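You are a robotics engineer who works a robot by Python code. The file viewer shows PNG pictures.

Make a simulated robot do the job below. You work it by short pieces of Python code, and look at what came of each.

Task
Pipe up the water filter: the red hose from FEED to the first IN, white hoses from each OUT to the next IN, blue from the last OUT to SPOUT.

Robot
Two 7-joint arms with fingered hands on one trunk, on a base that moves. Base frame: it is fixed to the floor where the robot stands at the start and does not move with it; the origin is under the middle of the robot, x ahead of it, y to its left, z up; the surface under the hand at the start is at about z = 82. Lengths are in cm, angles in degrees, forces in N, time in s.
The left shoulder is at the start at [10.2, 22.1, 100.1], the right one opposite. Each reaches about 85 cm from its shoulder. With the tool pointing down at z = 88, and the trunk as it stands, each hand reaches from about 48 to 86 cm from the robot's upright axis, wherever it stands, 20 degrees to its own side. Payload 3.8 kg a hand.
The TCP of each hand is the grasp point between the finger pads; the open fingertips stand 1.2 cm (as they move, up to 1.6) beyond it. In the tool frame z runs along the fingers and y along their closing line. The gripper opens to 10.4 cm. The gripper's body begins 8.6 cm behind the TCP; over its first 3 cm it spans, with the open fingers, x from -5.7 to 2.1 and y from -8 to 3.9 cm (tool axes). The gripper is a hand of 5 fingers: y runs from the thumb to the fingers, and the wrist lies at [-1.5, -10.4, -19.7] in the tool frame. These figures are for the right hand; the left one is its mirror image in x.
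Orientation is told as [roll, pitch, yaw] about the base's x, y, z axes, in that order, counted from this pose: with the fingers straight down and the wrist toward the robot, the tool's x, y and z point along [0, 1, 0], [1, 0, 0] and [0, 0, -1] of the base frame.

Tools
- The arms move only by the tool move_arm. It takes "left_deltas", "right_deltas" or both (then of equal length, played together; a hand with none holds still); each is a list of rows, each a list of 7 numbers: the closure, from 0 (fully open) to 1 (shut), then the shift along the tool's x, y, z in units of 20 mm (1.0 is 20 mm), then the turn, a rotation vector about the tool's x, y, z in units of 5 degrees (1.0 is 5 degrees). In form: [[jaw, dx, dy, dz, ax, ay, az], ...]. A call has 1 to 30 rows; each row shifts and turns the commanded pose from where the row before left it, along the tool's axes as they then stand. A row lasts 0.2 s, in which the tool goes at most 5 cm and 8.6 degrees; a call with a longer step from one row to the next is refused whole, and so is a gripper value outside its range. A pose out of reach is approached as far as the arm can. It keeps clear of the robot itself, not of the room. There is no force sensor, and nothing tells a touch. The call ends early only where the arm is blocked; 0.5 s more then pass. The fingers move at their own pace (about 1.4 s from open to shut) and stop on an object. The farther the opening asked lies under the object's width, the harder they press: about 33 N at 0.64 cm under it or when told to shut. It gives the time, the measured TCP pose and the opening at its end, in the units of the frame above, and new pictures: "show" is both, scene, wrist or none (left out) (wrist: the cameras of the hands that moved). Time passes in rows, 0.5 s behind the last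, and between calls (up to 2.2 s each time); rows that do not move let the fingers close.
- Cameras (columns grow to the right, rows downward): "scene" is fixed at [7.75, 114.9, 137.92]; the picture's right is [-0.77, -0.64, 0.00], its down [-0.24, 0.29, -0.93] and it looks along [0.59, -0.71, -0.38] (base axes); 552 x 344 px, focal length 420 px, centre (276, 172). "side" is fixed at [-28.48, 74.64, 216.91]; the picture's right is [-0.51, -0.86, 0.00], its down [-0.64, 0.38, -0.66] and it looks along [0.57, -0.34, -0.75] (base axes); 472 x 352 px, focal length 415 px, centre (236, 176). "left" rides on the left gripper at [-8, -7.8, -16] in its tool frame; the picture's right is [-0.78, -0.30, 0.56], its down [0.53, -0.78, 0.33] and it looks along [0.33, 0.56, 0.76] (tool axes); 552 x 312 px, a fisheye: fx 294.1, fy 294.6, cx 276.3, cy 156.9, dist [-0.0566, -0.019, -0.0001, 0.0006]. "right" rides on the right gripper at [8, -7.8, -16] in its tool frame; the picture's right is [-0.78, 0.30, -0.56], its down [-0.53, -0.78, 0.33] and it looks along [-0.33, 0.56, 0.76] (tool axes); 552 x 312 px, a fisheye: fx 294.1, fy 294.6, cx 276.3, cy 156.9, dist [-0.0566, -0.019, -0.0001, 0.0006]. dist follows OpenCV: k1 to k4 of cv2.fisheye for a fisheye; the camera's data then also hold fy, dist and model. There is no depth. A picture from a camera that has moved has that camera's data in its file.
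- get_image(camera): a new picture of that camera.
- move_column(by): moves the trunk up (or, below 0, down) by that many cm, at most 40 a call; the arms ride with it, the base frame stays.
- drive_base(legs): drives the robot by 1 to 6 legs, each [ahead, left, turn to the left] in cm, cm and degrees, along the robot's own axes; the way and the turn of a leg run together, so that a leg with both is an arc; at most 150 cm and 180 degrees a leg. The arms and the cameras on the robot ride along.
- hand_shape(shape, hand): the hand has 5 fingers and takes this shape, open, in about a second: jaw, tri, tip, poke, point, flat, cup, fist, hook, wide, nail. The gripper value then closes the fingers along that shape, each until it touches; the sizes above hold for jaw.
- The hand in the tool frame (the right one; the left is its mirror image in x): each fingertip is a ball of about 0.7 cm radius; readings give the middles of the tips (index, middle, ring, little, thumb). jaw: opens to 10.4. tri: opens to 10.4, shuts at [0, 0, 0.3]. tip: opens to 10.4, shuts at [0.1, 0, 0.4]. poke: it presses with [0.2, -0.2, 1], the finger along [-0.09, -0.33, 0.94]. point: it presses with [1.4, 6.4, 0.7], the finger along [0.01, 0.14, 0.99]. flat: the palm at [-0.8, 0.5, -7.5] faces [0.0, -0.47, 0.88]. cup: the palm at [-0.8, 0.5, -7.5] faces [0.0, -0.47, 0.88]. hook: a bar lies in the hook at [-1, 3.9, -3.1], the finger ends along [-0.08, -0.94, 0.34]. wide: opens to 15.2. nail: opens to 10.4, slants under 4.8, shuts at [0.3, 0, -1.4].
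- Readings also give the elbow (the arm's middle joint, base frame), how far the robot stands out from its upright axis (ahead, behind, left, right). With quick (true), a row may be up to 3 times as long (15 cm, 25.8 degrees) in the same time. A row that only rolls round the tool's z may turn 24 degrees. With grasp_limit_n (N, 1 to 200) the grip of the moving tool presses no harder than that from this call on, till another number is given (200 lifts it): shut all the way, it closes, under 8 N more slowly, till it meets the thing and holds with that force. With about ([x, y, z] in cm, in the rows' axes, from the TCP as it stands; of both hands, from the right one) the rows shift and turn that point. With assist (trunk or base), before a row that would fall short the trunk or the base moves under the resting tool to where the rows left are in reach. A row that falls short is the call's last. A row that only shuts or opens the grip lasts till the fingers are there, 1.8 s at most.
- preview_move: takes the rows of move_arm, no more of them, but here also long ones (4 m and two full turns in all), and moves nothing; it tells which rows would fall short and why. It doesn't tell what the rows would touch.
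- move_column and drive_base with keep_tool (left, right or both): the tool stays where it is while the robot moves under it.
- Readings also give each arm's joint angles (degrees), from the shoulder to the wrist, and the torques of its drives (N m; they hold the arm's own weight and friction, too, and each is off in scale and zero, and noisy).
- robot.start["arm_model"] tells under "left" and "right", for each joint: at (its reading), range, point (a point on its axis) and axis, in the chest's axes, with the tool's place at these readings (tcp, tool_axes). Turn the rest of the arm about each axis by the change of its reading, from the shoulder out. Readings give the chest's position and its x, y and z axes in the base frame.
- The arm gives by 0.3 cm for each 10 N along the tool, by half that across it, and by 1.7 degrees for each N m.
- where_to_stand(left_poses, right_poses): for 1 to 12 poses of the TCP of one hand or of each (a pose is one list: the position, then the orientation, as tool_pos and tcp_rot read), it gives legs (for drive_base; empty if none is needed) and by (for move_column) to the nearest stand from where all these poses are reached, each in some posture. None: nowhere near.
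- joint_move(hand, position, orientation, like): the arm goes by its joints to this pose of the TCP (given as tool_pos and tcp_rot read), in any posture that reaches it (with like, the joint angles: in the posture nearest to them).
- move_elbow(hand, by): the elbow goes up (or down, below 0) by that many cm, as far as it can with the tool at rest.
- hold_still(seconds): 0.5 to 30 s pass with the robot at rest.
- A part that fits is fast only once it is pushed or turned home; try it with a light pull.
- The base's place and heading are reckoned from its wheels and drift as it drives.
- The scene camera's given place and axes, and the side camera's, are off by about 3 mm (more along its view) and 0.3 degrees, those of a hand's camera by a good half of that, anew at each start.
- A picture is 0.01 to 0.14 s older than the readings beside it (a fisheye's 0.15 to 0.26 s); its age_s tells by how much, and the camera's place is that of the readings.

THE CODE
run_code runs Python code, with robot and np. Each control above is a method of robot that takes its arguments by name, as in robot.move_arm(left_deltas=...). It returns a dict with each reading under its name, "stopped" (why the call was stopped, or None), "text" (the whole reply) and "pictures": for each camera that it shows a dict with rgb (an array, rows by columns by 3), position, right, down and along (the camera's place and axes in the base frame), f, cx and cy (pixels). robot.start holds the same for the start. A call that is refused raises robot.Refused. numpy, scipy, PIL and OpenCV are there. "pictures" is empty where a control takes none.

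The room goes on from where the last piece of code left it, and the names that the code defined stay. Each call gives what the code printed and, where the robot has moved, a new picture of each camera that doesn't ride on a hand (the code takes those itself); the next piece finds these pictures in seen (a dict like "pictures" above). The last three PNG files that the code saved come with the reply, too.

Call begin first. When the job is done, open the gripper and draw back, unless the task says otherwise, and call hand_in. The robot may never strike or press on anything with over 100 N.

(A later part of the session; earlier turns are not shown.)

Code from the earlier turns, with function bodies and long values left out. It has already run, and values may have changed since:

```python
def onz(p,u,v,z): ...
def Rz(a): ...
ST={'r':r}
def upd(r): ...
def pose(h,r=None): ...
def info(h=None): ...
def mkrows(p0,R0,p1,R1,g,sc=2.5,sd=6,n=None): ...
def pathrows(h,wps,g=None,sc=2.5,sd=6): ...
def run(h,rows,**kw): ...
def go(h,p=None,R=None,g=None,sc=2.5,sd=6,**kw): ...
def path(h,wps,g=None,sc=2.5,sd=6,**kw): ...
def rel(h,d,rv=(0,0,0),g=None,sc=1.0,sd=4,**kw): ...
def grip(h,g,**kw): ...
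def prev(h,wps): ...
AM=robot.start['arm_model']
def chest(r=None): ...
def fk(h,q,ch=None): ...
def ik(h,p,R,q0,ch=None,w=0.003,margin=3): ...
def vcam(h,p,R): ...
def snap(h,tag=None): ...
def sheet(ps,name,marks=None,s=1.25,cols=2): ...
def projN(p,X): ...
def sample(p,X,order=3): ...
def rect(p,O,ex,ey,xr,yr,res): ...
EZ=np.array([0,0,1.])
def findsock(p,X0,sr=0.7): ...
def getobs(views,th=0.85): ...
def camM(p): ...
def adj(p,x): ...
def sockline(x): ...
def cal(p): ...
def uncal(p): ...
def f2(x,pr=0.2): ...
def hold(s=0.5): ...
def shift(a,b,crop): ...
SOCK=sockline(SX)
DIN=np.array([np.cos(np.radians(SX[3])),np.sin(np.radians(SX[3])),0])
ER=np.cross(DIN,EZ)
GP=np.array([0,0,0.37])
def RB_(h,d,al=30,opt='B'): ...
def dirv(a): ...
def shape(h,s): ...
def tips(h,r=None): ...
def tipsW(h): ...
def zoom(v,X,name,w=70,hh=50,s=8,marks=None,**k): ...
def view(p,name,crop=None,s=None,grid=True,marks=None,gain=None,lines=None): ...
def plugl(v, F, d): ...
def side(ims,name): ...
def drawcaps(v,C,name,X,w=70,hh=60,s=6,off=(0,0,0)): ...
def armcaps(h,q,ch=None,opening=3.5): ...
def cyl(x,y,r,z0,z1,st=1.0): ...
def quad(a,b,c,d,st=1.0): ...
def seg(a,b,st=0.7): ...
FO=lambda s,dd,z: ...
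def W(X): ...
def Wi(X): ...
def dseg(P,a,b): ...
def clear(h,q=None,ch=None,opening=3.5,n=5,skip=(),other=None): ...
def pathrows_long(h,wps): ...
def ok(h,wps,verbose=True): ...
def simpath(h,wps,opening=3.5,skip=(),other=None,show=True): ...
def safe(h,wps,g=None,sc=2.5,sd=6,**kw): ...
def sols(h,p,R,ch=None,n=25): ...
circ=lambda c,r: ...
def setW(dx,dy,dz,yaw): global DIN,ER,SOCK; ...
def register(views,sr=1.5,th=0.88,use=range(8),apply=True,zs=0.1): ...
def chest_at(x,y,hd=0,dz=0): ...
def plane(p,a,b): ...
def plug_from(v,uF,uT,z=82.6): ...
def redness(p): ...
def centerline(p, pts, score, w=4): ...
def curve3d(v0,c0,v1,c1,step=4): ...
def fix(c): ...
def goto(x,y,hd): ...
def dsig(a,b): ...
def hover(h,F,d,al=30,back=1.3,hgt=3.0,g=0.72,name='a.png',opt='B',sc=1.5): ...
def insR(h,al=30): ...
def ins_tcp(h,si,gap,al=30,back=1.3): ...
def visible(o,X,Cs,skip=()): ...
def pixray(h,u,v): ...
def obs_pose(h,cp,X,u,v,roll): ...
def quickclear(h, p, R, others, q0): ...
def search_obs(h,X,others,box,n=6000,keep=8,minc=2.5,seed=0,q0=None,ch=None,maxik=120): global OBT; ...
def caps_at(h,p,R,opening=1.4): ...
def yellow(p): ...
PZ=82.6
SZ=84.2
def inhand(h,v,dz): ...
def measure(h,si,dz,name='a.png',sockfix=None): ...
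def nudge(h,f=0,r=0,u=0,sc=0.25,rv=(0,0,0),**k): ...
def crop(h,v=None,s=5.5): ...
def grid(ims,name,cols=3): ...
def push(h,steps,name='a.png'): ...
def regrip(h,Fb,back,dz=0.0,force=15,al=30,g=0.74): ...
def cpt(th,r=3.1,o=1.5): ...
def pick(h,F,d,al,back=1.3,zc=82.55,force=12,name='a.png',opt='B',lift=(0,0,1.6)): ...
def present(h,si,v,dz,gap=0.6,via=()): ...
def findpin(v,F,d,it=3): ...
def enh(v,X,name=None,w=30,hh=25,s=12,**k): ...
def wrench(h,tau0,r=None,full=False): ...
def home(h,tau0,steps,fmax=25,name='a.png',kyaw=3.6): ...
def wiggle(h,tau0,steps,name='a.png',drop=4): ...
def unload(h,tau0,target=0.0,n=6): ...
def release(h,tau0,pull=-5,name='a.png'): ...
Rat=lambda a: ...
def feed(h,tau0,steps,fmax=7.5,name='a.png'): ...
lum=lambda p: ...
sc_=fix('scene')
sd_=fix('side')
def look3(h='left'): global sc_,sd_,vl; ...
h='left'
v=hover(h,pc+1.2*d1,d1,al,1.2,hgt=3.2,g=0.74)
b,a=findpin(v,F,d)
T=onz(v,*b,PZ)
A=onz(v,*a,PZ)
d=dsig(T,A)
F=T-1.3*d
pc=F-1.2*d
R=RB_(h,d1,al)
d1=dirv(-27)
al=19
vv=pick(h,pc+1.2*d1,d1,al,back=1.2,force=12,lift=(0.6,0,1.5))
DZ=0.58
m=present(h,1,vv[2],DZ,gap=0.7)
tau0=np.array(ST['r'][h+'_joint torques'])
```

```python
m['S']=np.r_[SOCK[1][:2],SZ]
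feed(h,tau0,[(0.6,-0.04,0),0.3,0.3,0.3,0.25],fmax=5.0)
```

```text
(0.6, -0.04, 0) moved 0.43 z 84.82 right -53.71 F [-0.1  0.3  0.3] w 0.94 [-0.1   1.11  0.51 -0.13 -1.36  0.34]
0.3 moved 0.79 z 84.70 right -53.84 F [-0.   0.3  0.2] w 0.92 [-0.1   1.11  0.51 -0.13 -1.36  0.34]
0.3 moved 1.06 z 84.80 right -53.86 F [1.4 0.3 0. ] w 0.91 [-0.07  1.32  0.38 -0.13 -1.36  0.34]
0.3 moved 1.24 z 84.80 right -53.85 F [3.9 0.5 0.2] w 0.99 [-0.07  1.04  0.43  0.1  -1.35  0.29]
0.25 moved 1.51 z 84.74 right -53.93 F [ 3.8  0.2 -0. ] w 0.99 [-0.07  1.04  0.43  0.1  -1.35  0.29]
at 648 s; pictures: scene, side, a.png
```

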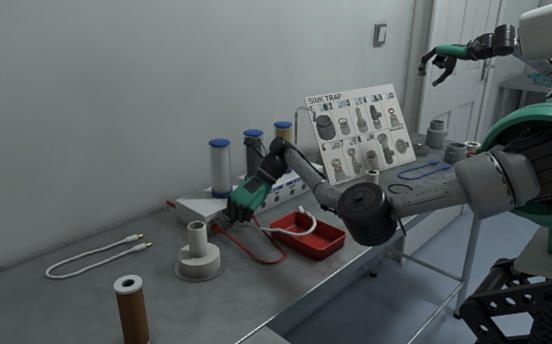

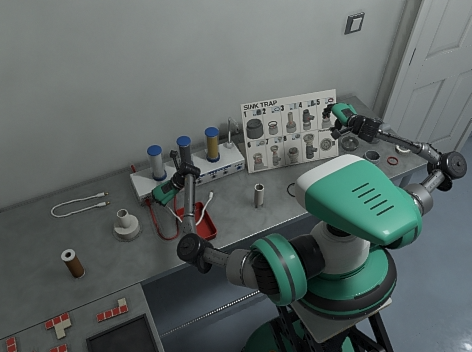

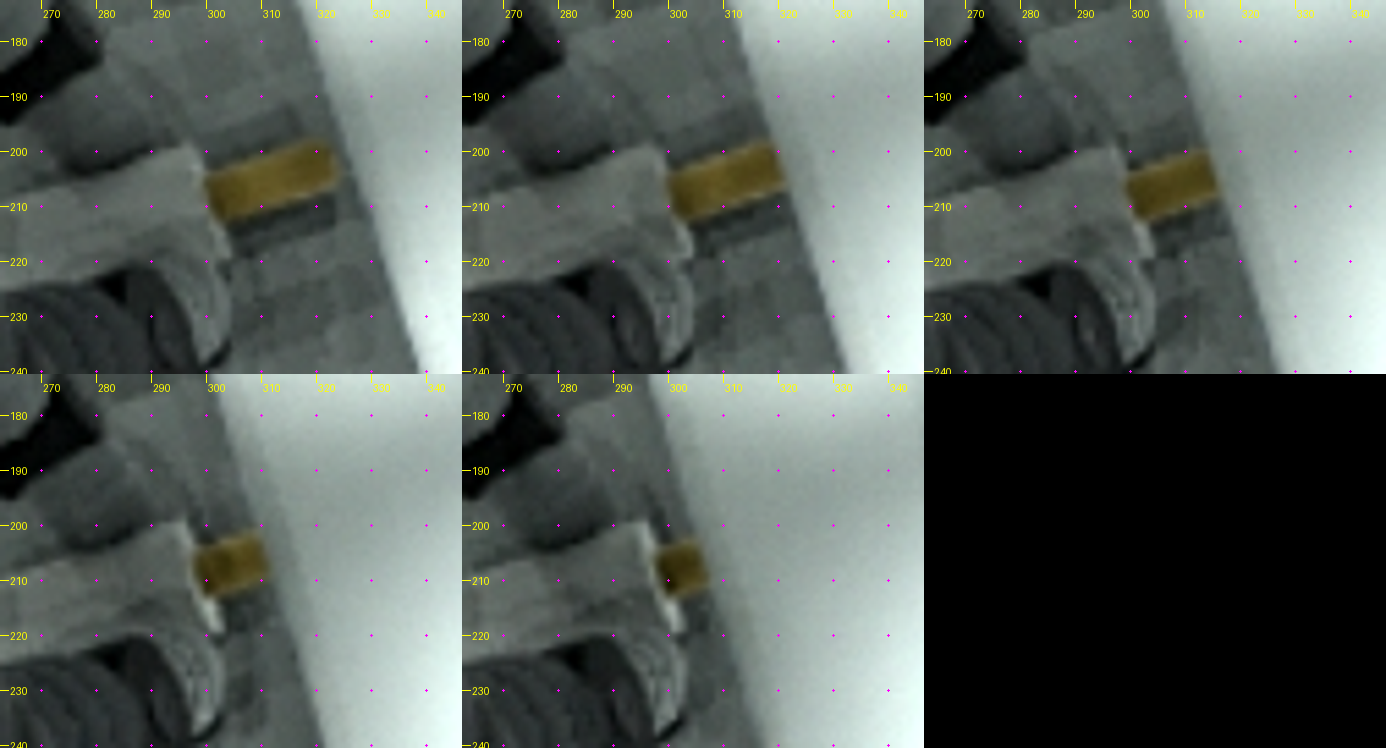

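```python
feed(h,tau0,[0.2,0.2,0.15],fmax=6.0)
```

```text
0.2 moved 0.18 z 84.75 right -53.78 F [ 4.7 -0.  -0.4] w 0.99 [-0.07  1.04  0.43 -0.05 -1.3   0.32]
0.2 moved 0.19 z 84.82 right -53.80 F [ 6.7 -0.2  0.1] w 0.99 [-0.07  1.04  0.43 -0.11 -1.36  0.27]
at 651 s; pictures: scene, side, a.png
```

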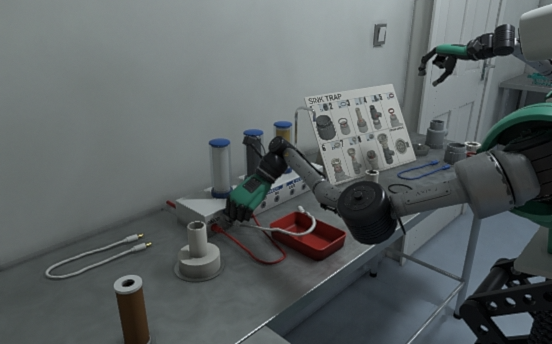

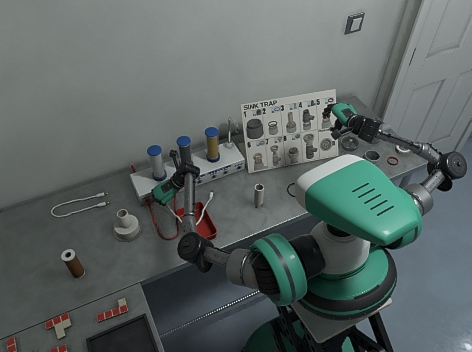

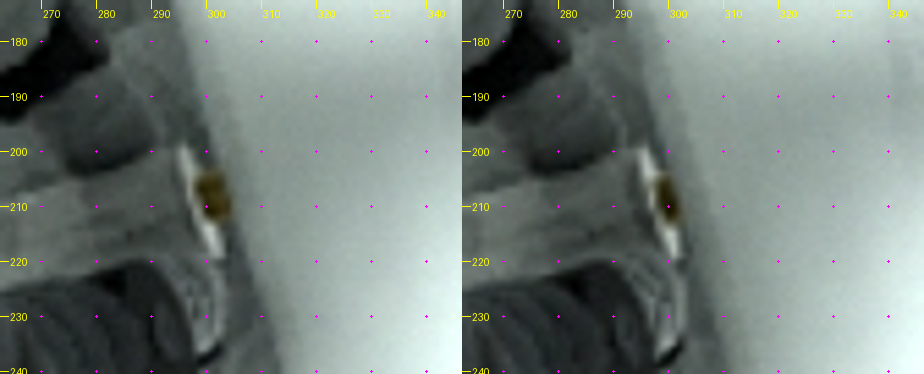

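```python
nudge(h,-0.25); hold(); print(wrench(h,tau0)); grip(h,0.76); hold()
al=26; Rr=RB_(h,DIN,al); tgt=m['S']-DIN*(0.65+3.1)-0.05*EZ-Rr@GP
simpath(h,[(tgt,Rr)],opening=2.5)
go(h,tgt,Rr,sc=0.5,sd=2); hold(); rel(h,tgt-pose(h)[0],sc=0.3); hold(); print(pose(h)[0]-tgt)
v=cal(snap(h)); Fb=m['S']-DIN*0.65
zoom(v,Fb-1.5*DIN,'a.png',60,42,10,lines=plugl(v,Fb,DIN)+[[m['S']+1.08*(np.cos(t)*ER+np.sin(t)*EZ) for t in np.linspace(0,2*np.pi,30)]],gain=1)
```

```text
[ 3.34 -0.24  0.11]
[74.23 47.78 84.48] q [ 60.  42. -50.  84.  16. -94. 123.] err 0.0 [(2.6, 'curl2', 'tray'), (2.9, 'th2', 'box'), (3.0, 'idx2', 'box')]
[ 0.14 -0.01  0.04]
at 657 s; pictures: scene, side, a.png
```

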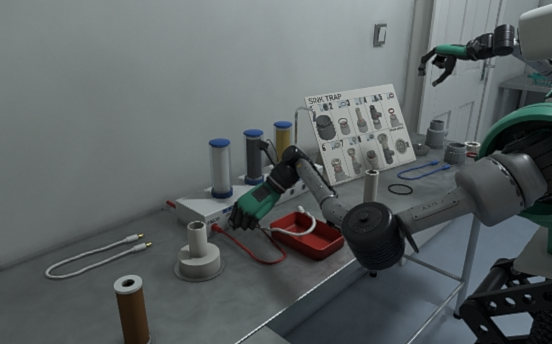

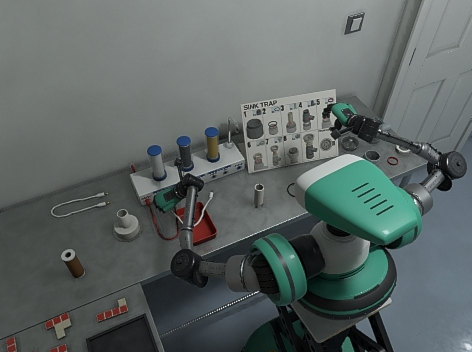

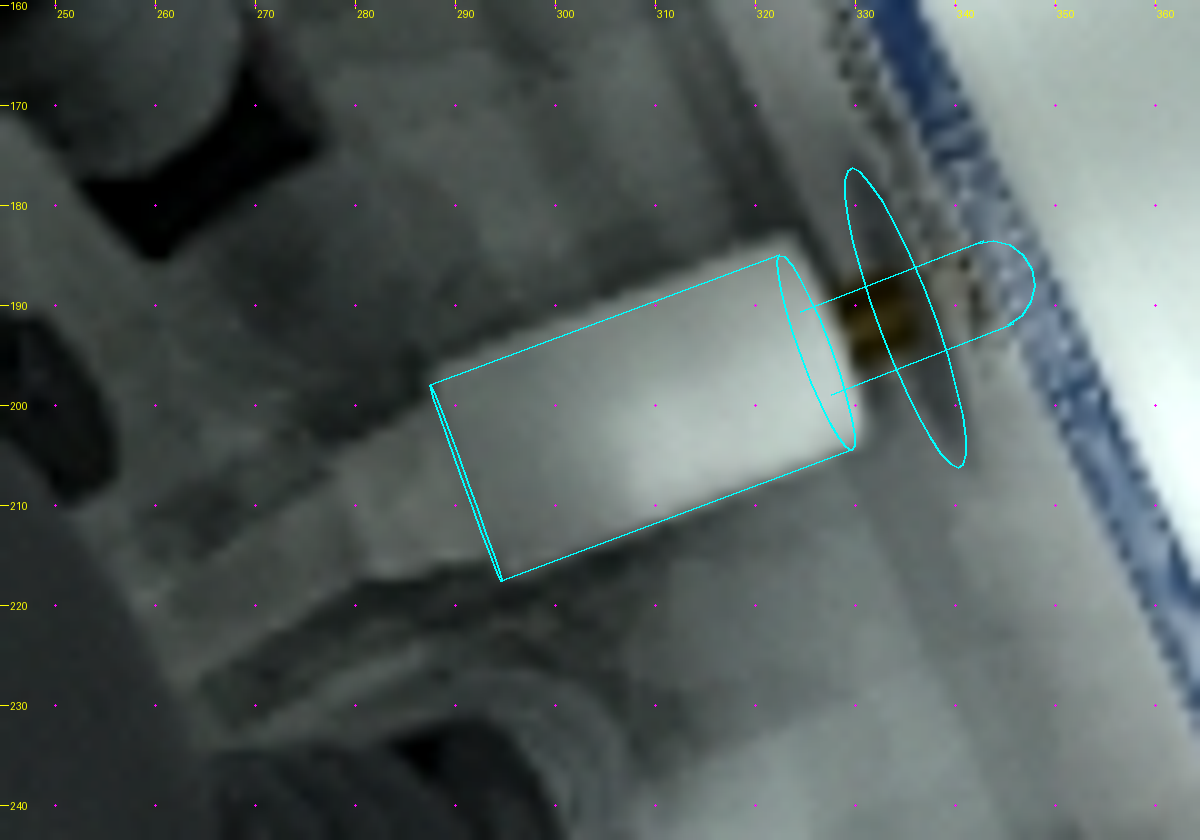

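```python
tau0=np.array(ST['r'][h+'_joint torques'])
grip(h,1.0,grasp_limit_n=18); hold(); print(ST['r'][h+'_width'],tips(h)[[0,4]].ravel(),wrench(h,tau0))
home(h,tau0,[0.25]*6,fmax=20)
```

```text
0.34 [-0.13  0.94  0.41 -0.03 -0.88  0.18] [ 1.11  1.19 -0.03]
cmd [0.25 0.   0.   0.  ] moved -0.11 z 84.50 right -53.67 F [6.  1.4 0.2] yaw [-25.6, 0.0, 84.5] w 0.34 [-0.1   1.03  0.43  0.06 -0.89  0.24]
cmd [0.5 0.  0.  0. ] moved 0.09 z 84.62 right -53.72 F [10.4  2.   0.5] yaw [-25.6, 0.3, 83.7] w 0.34 [-0.1   1.03  0.43  0.06 -0.89  0.24]
cmd [0.75 0.   0.   0.  ] moved 0.38 z 84.58 right -53.81 F [9.3 2.1 0.6] yaw [-25.6, 0.0, 83.0] w 0.34 [-0.1   1.03  0.43  0.06 -0.89  0.24]
cmd [1. 0. 0. 0.] moved 0.49 z 84.52 right -53.79 F [11.2  2.7  0.6] yaw [-25.4, 0.4, 81.9] w 0.34 [-0.1   1.03  0.43  0.06 -0.89  0.24]
cmd [1.25 0.   0.   0.  ] moved 0.52 z 84.53 right -53.82 F [17.1  1.6  1. ] yaw [-25.3, 0.0, 81.0] w 0.34 [-0.1   1.03  0.43  0.06 -0.89  0.24]
cmd [1.5 0.  0.  0. ] moved 0.58 z 84.55 right -53.82 F [23.2  2.1  0.8] yaw [-24.9, -0.1, 80.4] w 0.34 [-0.1   1.03  0.43  0.06 -0.89  0.24]
at 666 s; pictures: scene, side, a.png
```

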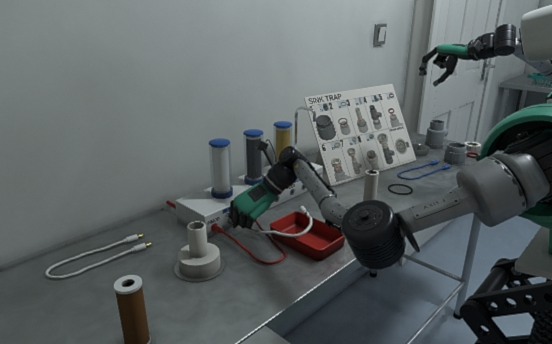

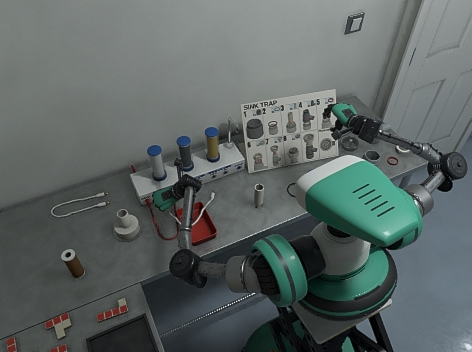

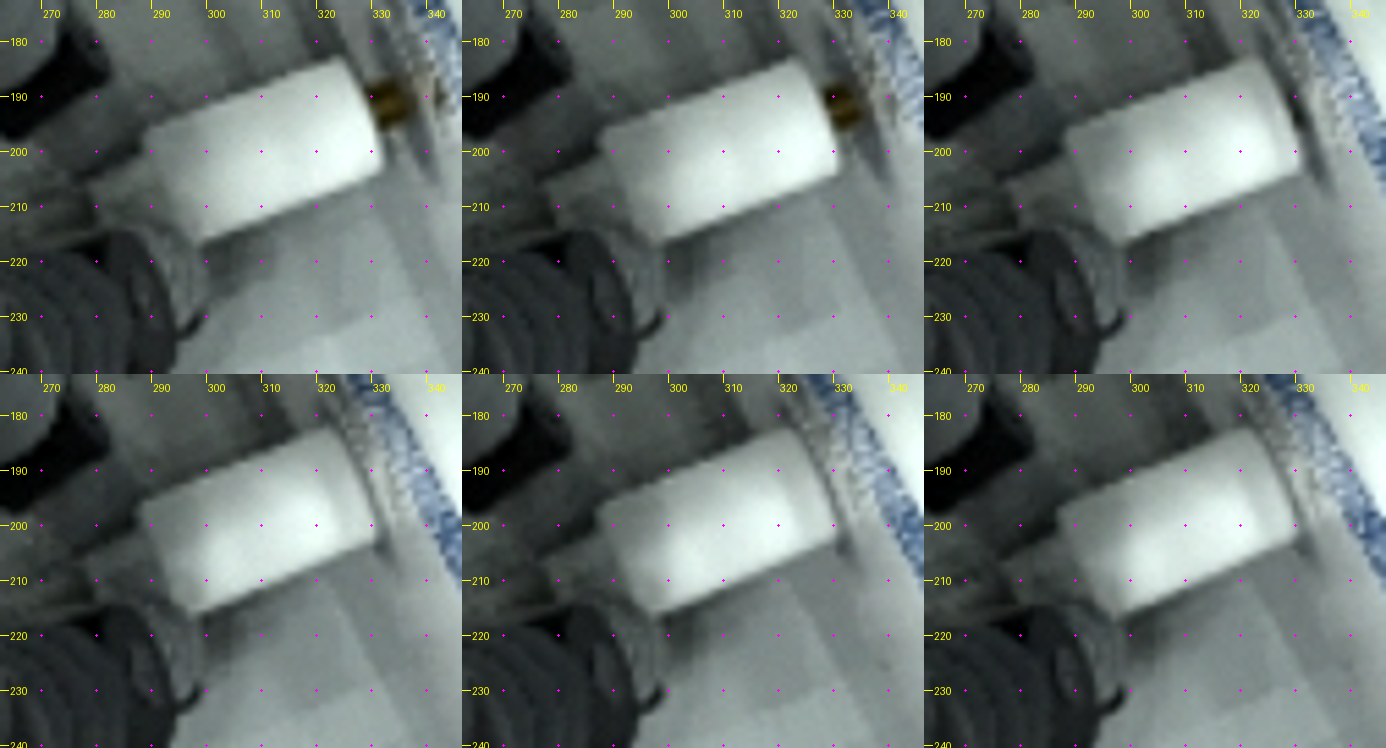

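```python
release(h,tau0,name='c.png')
rel(h,(-1,0,5),sc=1.5); hold()
look3()
```

```text
F [-1.4  0.1  0.2] along 70.57
F [-3.9 -0.2  0.5] along 70.47
F [3.1 0.2 1.2] along 70.64
at 676 s; pictures: scene, side, c.png, a.png, b.png
```

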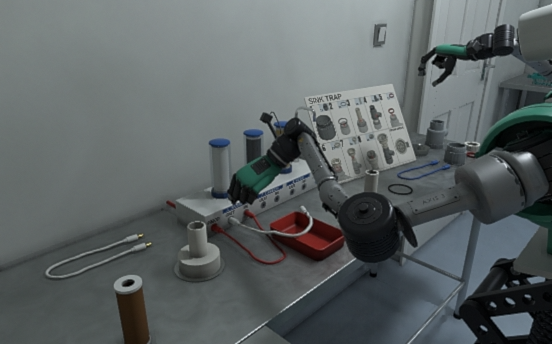

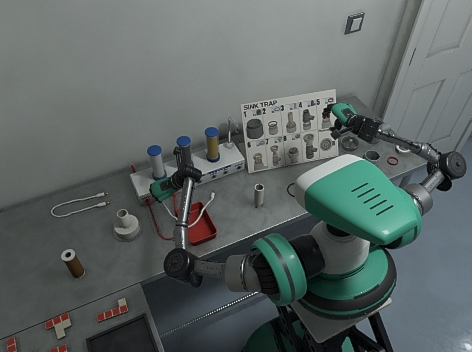

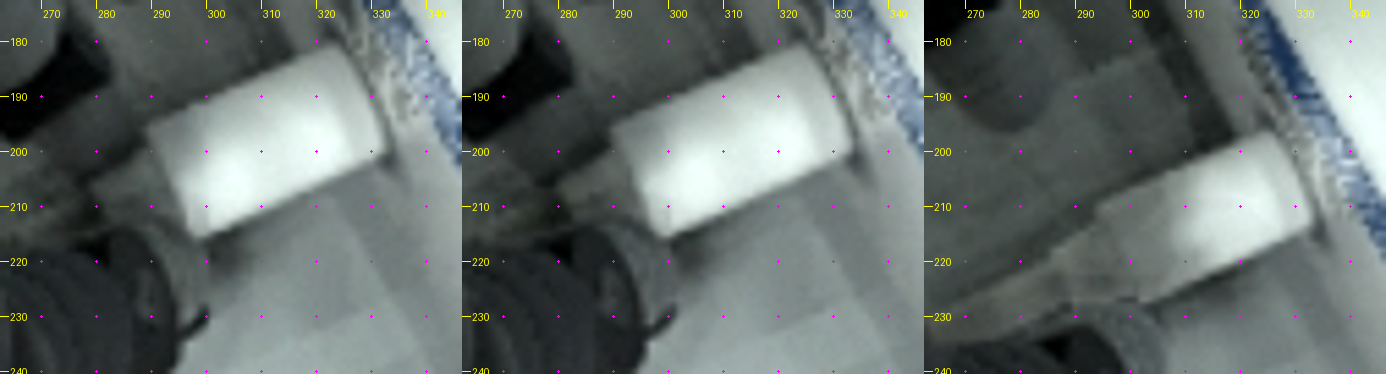

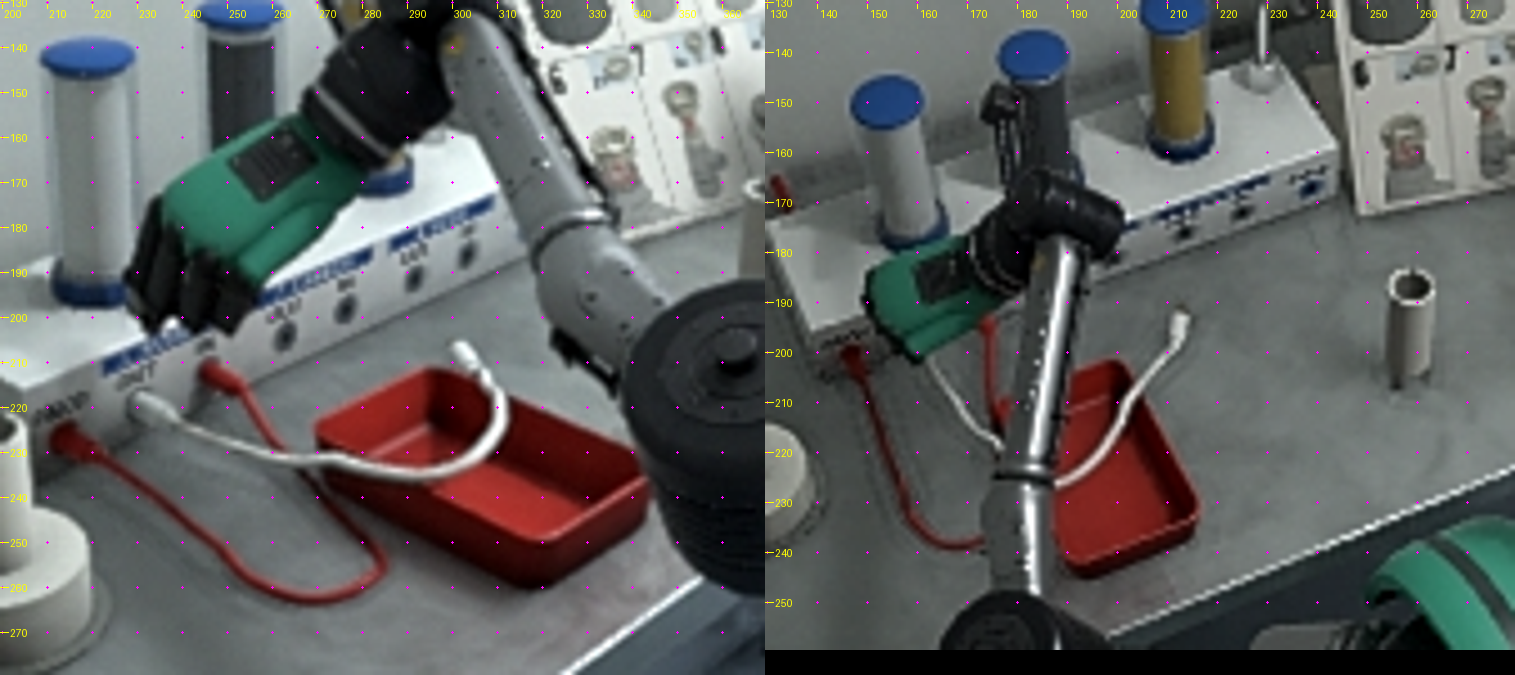

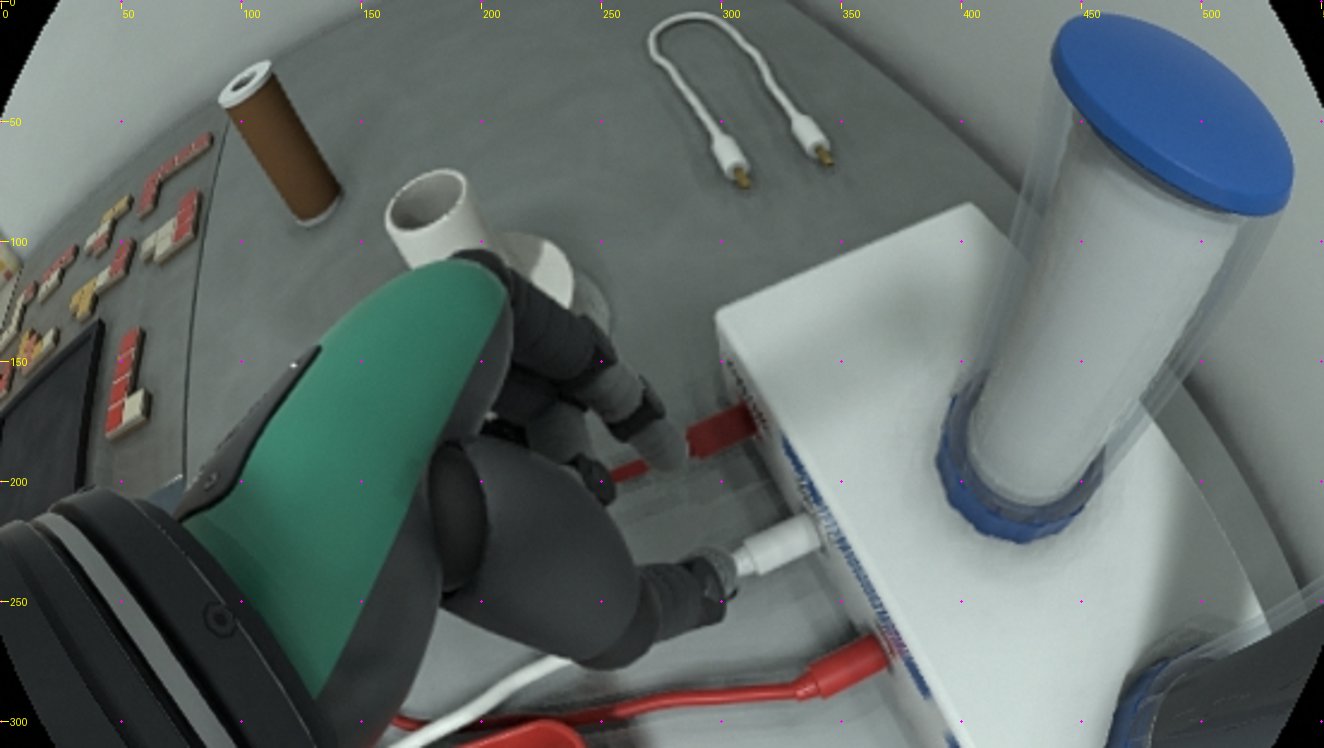

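```python
F=(onz(sd_,213,192.5,PZ)+onz(sc_,301.5,206.3,PZ))/2; C=(onz(sd_,211.3,199.5,PZ)+onz(sc_,306,212,PZ))/2; d=dsig(F,C); print(onz(sd_,213,192.5,PZ),onz(sc_,301.5,206.3,PZ),C,np.degrees(np.arctan2(d[1],d[0])))
al=25; R=RB_(h,d,al); pc=F-1.3*d
print(AM[h]['range'])
simpath(h,[(pc+[0,0,9],R),(pc+[0,0,3],R),(pc-R@GP,R),(np.r_[SOCK[4][:2],84.8]-1.8*DIN,RB_(h,DIN,al)),(np.r_[SOCK[4][:2],84.5]-3.7*DIN,RB_(h,DIN,al))],opening=2.8)
print(ok(h,[(pc+[0,0,9],R),(pc+[0,0,3],R),(pc-R@GP,R),(np.r_[SOCK[4][:2],84.8]-1.8*DIN,RB_(h,DIN,al)),(np.r_[SOCK[4][:2],84.5]-3.7*DIN,RB_(h,DIN,al))]))
```

```text
[69.51 27.33 82.6 ] [69.84 27.12 82.6 ] [66.7  29.41 82.6 ] -36.1956584984986
[[-66.0, 170.0], [-23.0, 147.0], [-147.0, 147.0], [2.0, 144.0], [-164.0, 164.0], [-115.0, 115.0], [-172.0, 172.0]]
[68.63 27.99 91.6 ] q [  65.   36.  -55.  106.   22. -100.  111.] err 0.0 [(5.0, 'idx2', 'box'), (5.5, 'th2', 'box'), (6.3, 'th2', 'tray'), (6.9, 'idx2', 'tray')]
[68.63 27.99 85.6 ] q [ 60.  36. -58. 103.  17. -94. 115.] err 0.0 [(1.5, 'curl', 'tray'), (3.3, 'palm2', 'tray'), (4.7, 'idx1', 'tray'), (5.9, 'idx2', 'box')]
[68.5  28.09 82.94] q [ 58.  37. -59. 102.  15. -91. 116.] err 0.0 [(-0.0, 'curl', 'tray'), (0.7, 'palm2', 'tray'), (2.1, 'curl', 'table')]
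[74.92 30.27 84.8 ] q [  68.   18.  -57.   71.   10. -105.  130.] err 0.0 [(-0.1, 'curl', 'tray'), (0.8, 'th2', 'box'), (0.9, 'idx2', 'box'), (1.3, 'palm2', 'tray')]
[73.02 30.42 84.5 ] q [  66.   20.  -57.   77.   10. -107.  132.] err 0.0 [(1.1, 'curl', 'tray'), (2.3, 'palm2', 'tray'), (2.7, 'th2', 'box')]
True
at 676 s; pictures: scene, side
```

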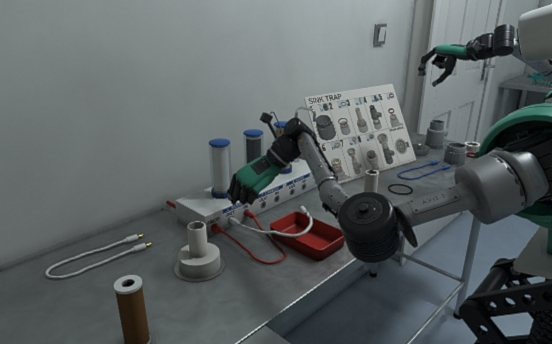

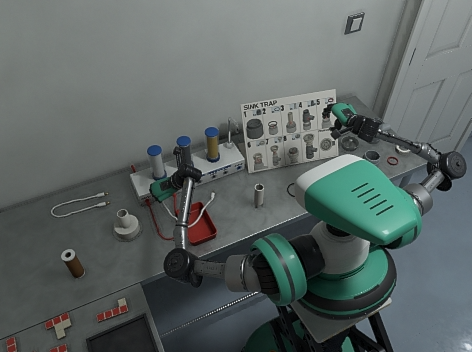

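```python
al=17; R=RB_(h,d,al)
simpath(h,[(pc+[0,0,10],R),(pc+[0,0,3],R),(pc-R@GP,R),(np.r_[SOCK[4][:2],84.8]-3.5*DIN,RB_(h,DIN,al)),(np.r_[SOCK[4][:2],84.8]-1.8*DIN,RB_(h,DIN,al))],opening=2.8)
q,e=ik(h,np.r_[SOCK[4][:2],84.8]-1.8*DIN,RB_(h,DIN,al),np.array([68,18,-57,71,10,-105,130.])); print(clear(h,q,n=12,opening=1.4))
safe(h,[(pc+[0,0,10],R)]); hold(); v0=cal(snap(h))
v=hover(h,F,d,al,1.3,hgt=3.5)
view(v,'b.png',s=2.4)
```

```text
[68.63 27.99 92.6 ] q [  70.   32.  -56.  100.   25. -107.  106.] err 0.0 [(5.1, 'idx2', 'box'), (5.6, 'th2', 'box'), (6.8, 'th2', 'tray'), (7.1, 'idx2', 'hous')]
[68.63 27.99 85.6 ] q [  64.   33.  -59.   98.   21. -100.  109.] err 0.0 [(2.2, 'curl', 'tray'), (4.2, 'palm2', 'tray'), (5.1, 'idx1', 'tray'), (5.9, 'idx2', 'box')]
[68.54 28.06 82.95] q [ 62.  33. -61.  97.  19. -97. 111.] err 0.0 [(0.2, 'curl', 'tray'), (1.6, 'palm2', 'tray'), (2.9, 'curl', 'table')]
[73.22 30.4  84.8 ] q [  70.   17.  -58.   69.   15. -109.  126.] err 0.0 [(0.4, 'curl', 'tray'), (1.6, 'cam', 'hous'), (2.2, 'palm2', 'tray'), (2.6, 'th2', 'box')]
[74.92 30.27 84.8 ] q [  72.   14.  -58.   63.   15. -106.  125.] err 0.0 [(-0.1, 'cam', 'hous'), (0.9, 'th2', 'box'), (1.0, 'idx2', 'box')]
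[(-0.1, 'cam', 'hous'), (0.9, 'th2', 'box'), (1.0, 'idx2', 'box'), (1.4, 'idx1', 'box'), (1.4, 'strut', 'hous'), (1.6, 'th1', 'box'), (2.6, 'curl', 'box'), (3.4, 'curl', 'tray'), (3.4, 'curl2', 'box'), (4.2, 'palm1', 'box'), (4.3, 'palm2', 'tray'), (4.7, 'idx1', 'hous')]
[68.54 28.06 86.45] q [  64.   33.  -58.   99.   21. -101.  109.] err 0.0 [(3.0, 'curl', 'tray'), (5.0, 'palm2', 'tray'), (5.3, 'idx2', 'tray')]
[68.54 28.06 82.95] q [ 61.  33. -60.  97.  19. -97. 110.] err 0.0 [(0.2, 'curl', 'tray'), (1.6, 'palm2', 'tray'), (2.9, 'curl', 'table')]
at 681 s; pictures: scene, side, a.png, b.png
```

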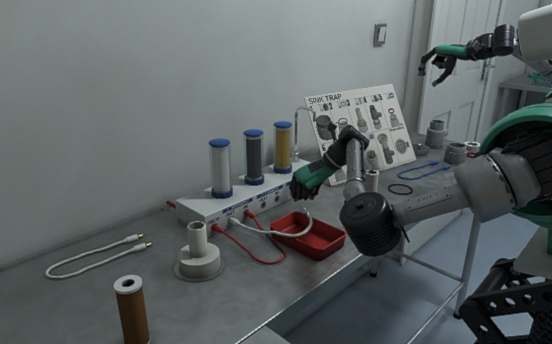

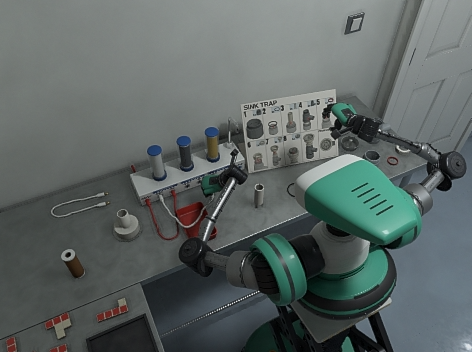

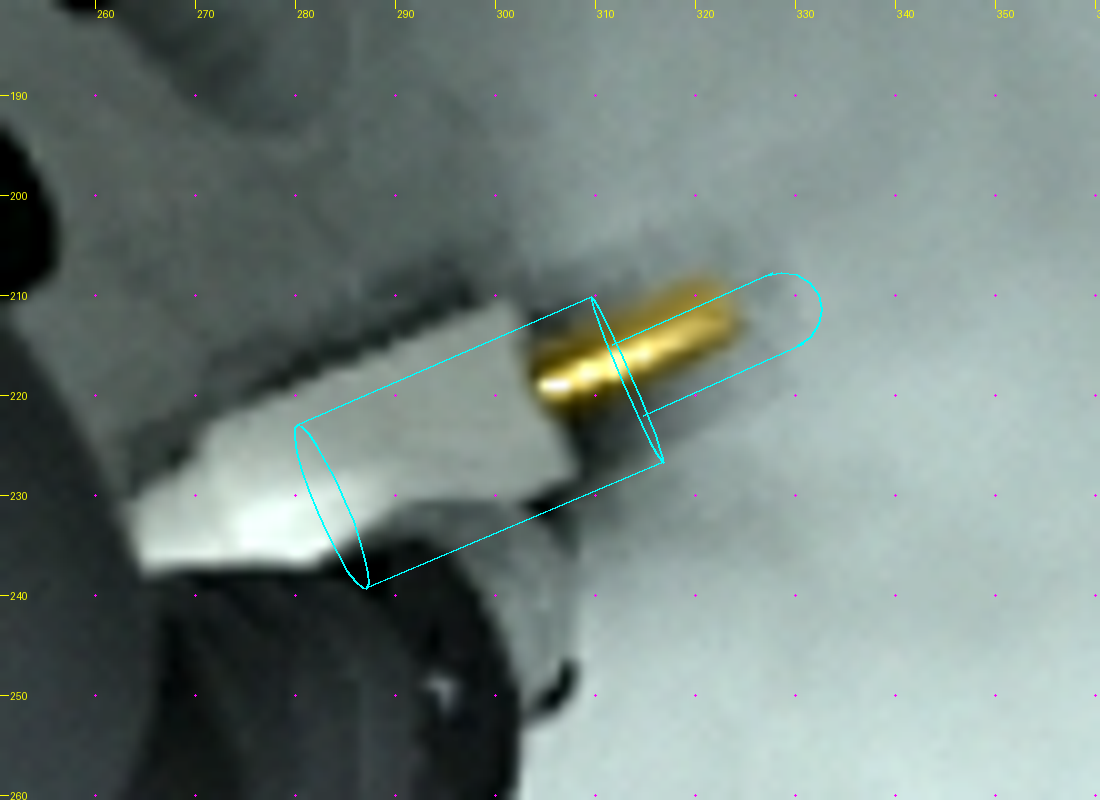

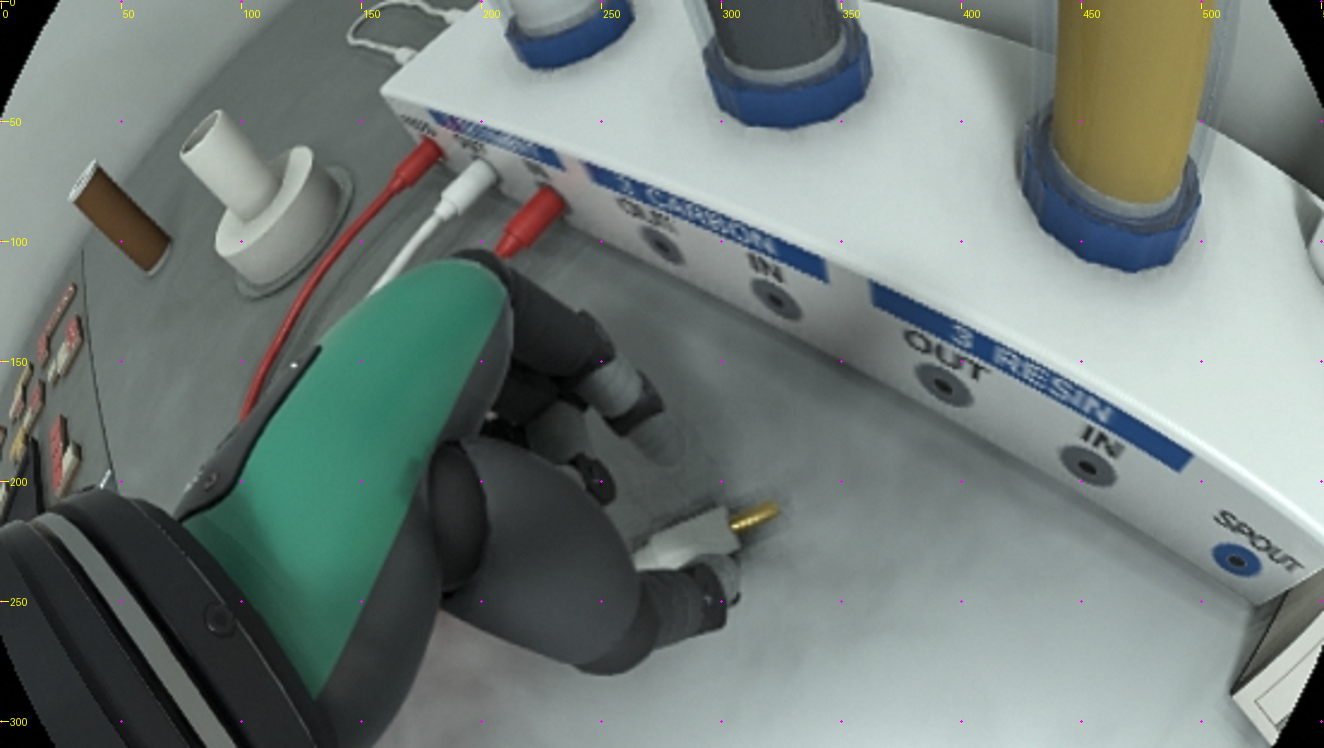

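```python
register([v,v0])
b,a=findpin(v,F-0.6*d,d); T=onz(v,*b,PZ); A=onz(v,*a,PZ); d=dsig(T,A); F=T-1.3*d; print(T,F,np.degrees(np.arctan2(d[1],d[0])))
zoom(v,F,'b.png',55,40,8,lines=plugl(v,F,d),gain=1)
pc=F-1.3*d; q0=np.array(ST['r'][h+'_joint angles'])
for al in (20,24,28):
    for ya in (-34,-26,-20):
        R=RB_(h,dirv(ya),al); q,e=ik(h,pc-R@GP,R,q0); print(al,ya,clear(h,q,n=3,opening=2.8))
    for back in (1.8,3.5):
        q,e=ik(h,np.r_[SOCK[4][:2],84.8]-back*DIN,RB_(h,DIN,al),q0); print('  ins',al,back,[c for c in clear(h,q,n=12,opening=1.4) if c[2]!='box'][:3])
```

```text
sockets [3, 4, 5, 6, 7, 3, 4, 5, 6, 7] x [-0.75  0.37 -0.06  0.2 ] rms 0.42
[70.36 27.   82.6 ] [69.31 27.76 82.6 ] -35.70068443786687
20 -34 [(-0.2, 'curl', 'tray'), (1.2, 'palm2', 'tray'), (2.6, 'curl', 'table')]
20 -26 [(0.4, 'curl', 'tray'), (1.4, 'palm2', 'tray'), (2.6, 'curl', 'table')]
20 -20 [(0.8, 'curl', 'tray'), (1.7, 'palm2', 'tray'), (2.5, 'idx1', 'tray')]
  ins 20 1.8 [(0.8, 'cam', 'hous'), (2.4, 'strut', 'hous'), (3.1, 'curl', 'tray')]
  ins 20 3.5 [(1.8, 'curl', 'tray'), (2.5, 'cam', 'hous'), (3.2, 'palm2', 'tray')]
24 -34 [(-0.3, 'curl', 'tray'), (0.7, 'palm2', 'tray'), (2.2, 'curl', 'table')]
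24 -26 [(0.3, 'curl', 'tray'), (1.0, 'palm2', 'tray'), (2.2, 'curl', 'table')]
24 -20 [(0.7, 'curl', 'tray'), (1.3, 'palm2', 'tray'), (2.2, 'curl', 'table')]
  ins 24 1.8 [(2.2, 'cam', 'hous'), (2.8, 'curl', 'tray'), (3.3, 'palm2', 'tray')]
  ins 24 3.5 [(1.4, 'curl', 'tray'), (2.7, 'palm2', 'tray'), (3.9, 'cam', 'hous')]
28 -34 [(-0.4, 'curl', 'tray'), (0.2, 'palm2', 'tray'), (1.8, 'curl', 'table')]
28 -26 [(0.2, 'curl', 'tray'), (0.5, 'palm2', 'tray'), (1.8, 'curl', 'table')]
28 -20 [(0.7, 'curl', 'tray'), (0.9, 'palm2', 'tray'), (1.8, 'curl', 'table')]
  ins 28 1.8 [(2.5, 'curl', 'tray'), (2.8, 'palm2', 'tray'), (3.5, 'cam', 'hous')]
  ins 28 3.5 [(1.1, 'curl', 'tray'), (2.2, 'palm2', 'tray'), (3.7, 'curl', 'table')]
at 681 s; pictures: b.png
```

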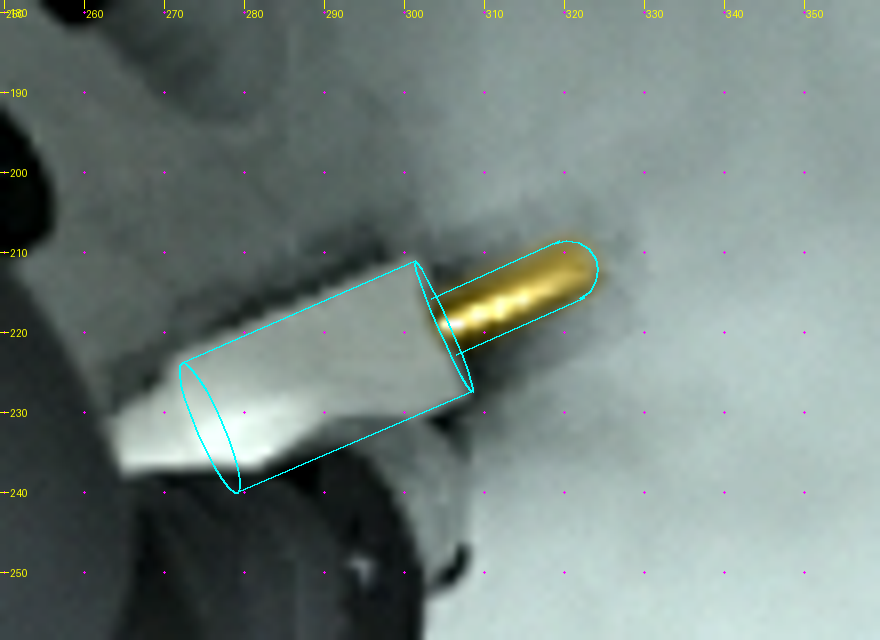

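```python
al=22; d1=dirv(-27); R=RB_(h,d1,al); pc=F-1.25*d; pc[2]=82.55; tgt=pc-R@GP
go(h,tgt+[0,0,2.0],R,sc=1.0); hold(); va=cal(snap(h))
go(h,tgt+[0,0,0.5],R,sc=0.5); hold(); vb=cal(snap(h)); print(pose(h)[0]-tgt)
c=(292,212)
side([zoom(va,c,None,50,38,7,lines=plugl(va,F,d),gain=1),zoom(vb,c,None,50,38,7,lines=plugl(vb,F,d),gain=1)],'a.png')
view(fix('scene'),'b.png',(260,160,350,240),9,gain=1)
```

```text
[0.08 0.01 0.48]
at 684 s; pictures: scene, side, a.png, b.png
```

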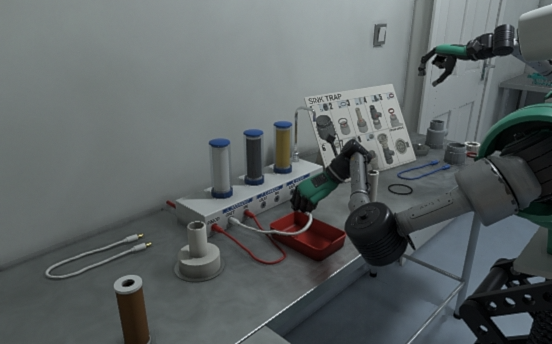

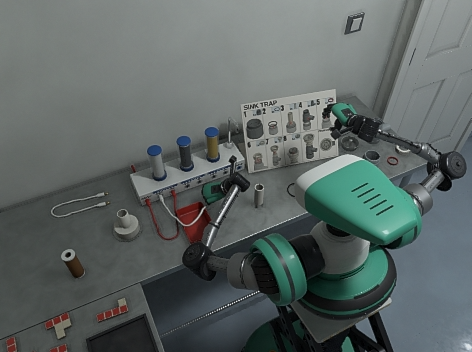

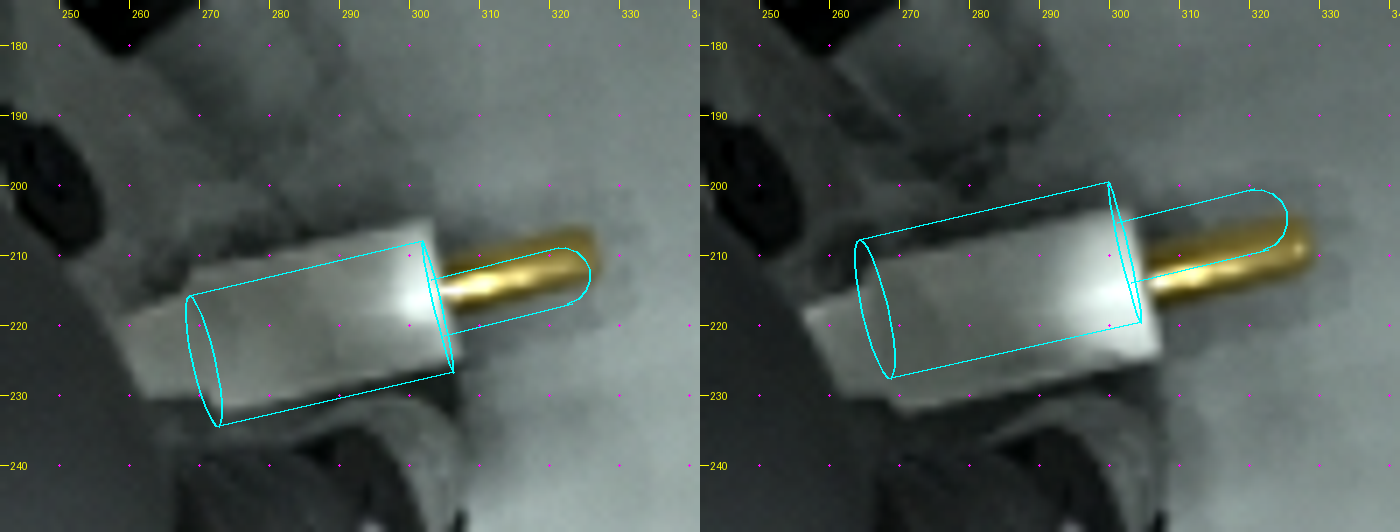

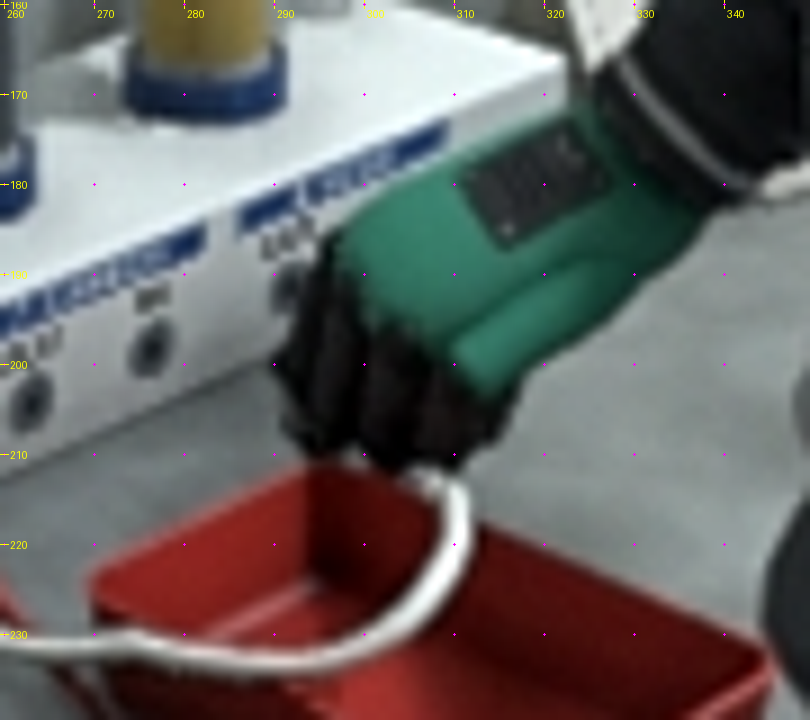

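```python
b,a=findpin(vb,F,d); T=onz(vb,*b,PZ); A=onz(vb,*a,PZ); d=dsig(T,A); F=T-1.3*d; print(T,F,np.degrees(np.arctan2(d[1],d[0])))
d1=dirv(-30); pc=F-1.3*d
vv=pick(h,pc+1.3*d1,d1,al,back=1.3,force=12,lift=(0.5,-0.2,1.6))
```

```text
[70.32 26.62 82.6 ] [69.27 27.38 82.6 ] -36.23151920817232
tgt [68.1  28.22 82.89] at [67.96 28.24 83.2 ] tips [69.29 29.96 82.89 66.83 26.22 82.93]
w 0.74 [-0.13  1.17  0.42 -0.08 -1.29  0.27] [67.98 28.21 83.21]
w 0.75 [-0.13  1.17  0.42  0.   -1.4   0.31] [68.78 28.   84.67]
at 692 s; pictures: scene, side, a.png
```

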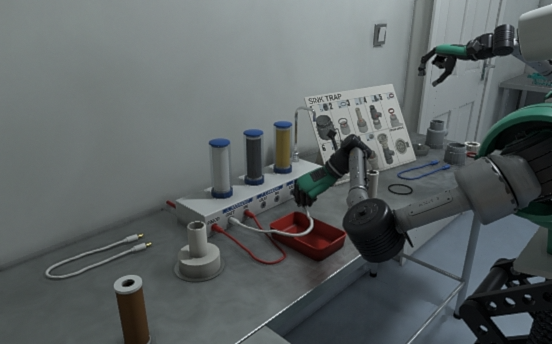

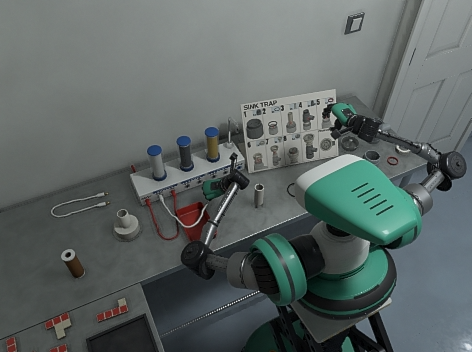

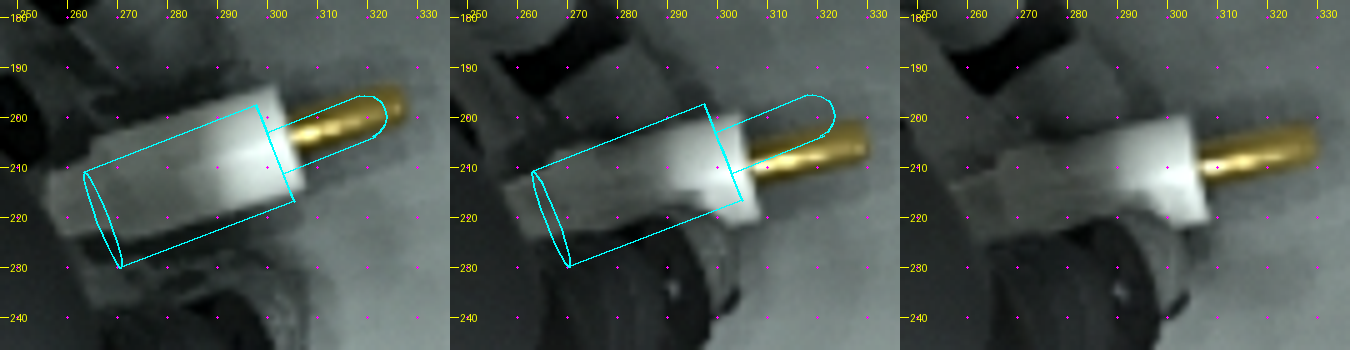

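```python
p,R=pose(h); R1=Rz(32)@R
wps=[(np.array([70.3,28.3,84.6]),Rz(12)@R),(np.array([71.6,29.6,84.3]),R1),(np.array([71.6,29.6,83.2]),R1)]
simpath(h,wps,opening=1.4)
safe(h,wps,sc=0.6,sd=3); hold(); i1=crop(h); print(ST['r'][h+'_width'])
grip(h,0.85); grip(h,0.74); hold(); i2=crop(h)
rel(h,(0,0,2.5),sc=0.8); hold(); v=cal(snap(h))
side([i1,i2,crop(h,v)],'a.png')
```

```text
[70.3 28.3 84.6] q [  64.   26.  -59.   89.   14. -106.  124.] err 0.0 [(1.5, 'curl', 'tray'), (3.0, 'palm2', 'tray'), (4.1, 'curl', 'table')]
[71.6 29.6 84.3] q [  72.   19.  -65.   74.   20. -112.  140.] err 0.0 [(1.6, 'curl', 'tray'), (3.1, 'palm2', 'tray'), (3.6, 'cam', 'hous'), (3.9, 'curl', 'table')]
[71.6 29.6 83.2] q [  71.   19.  -65.   73.   20. -111.  141.] err 0.0 [(1.5, 'curl', 'tray'), (2.4, 'palm2', 'tray'), (2.7, 'curl', 'table')]
0.74
at 700 s; pictures: scene, side, a.png
```

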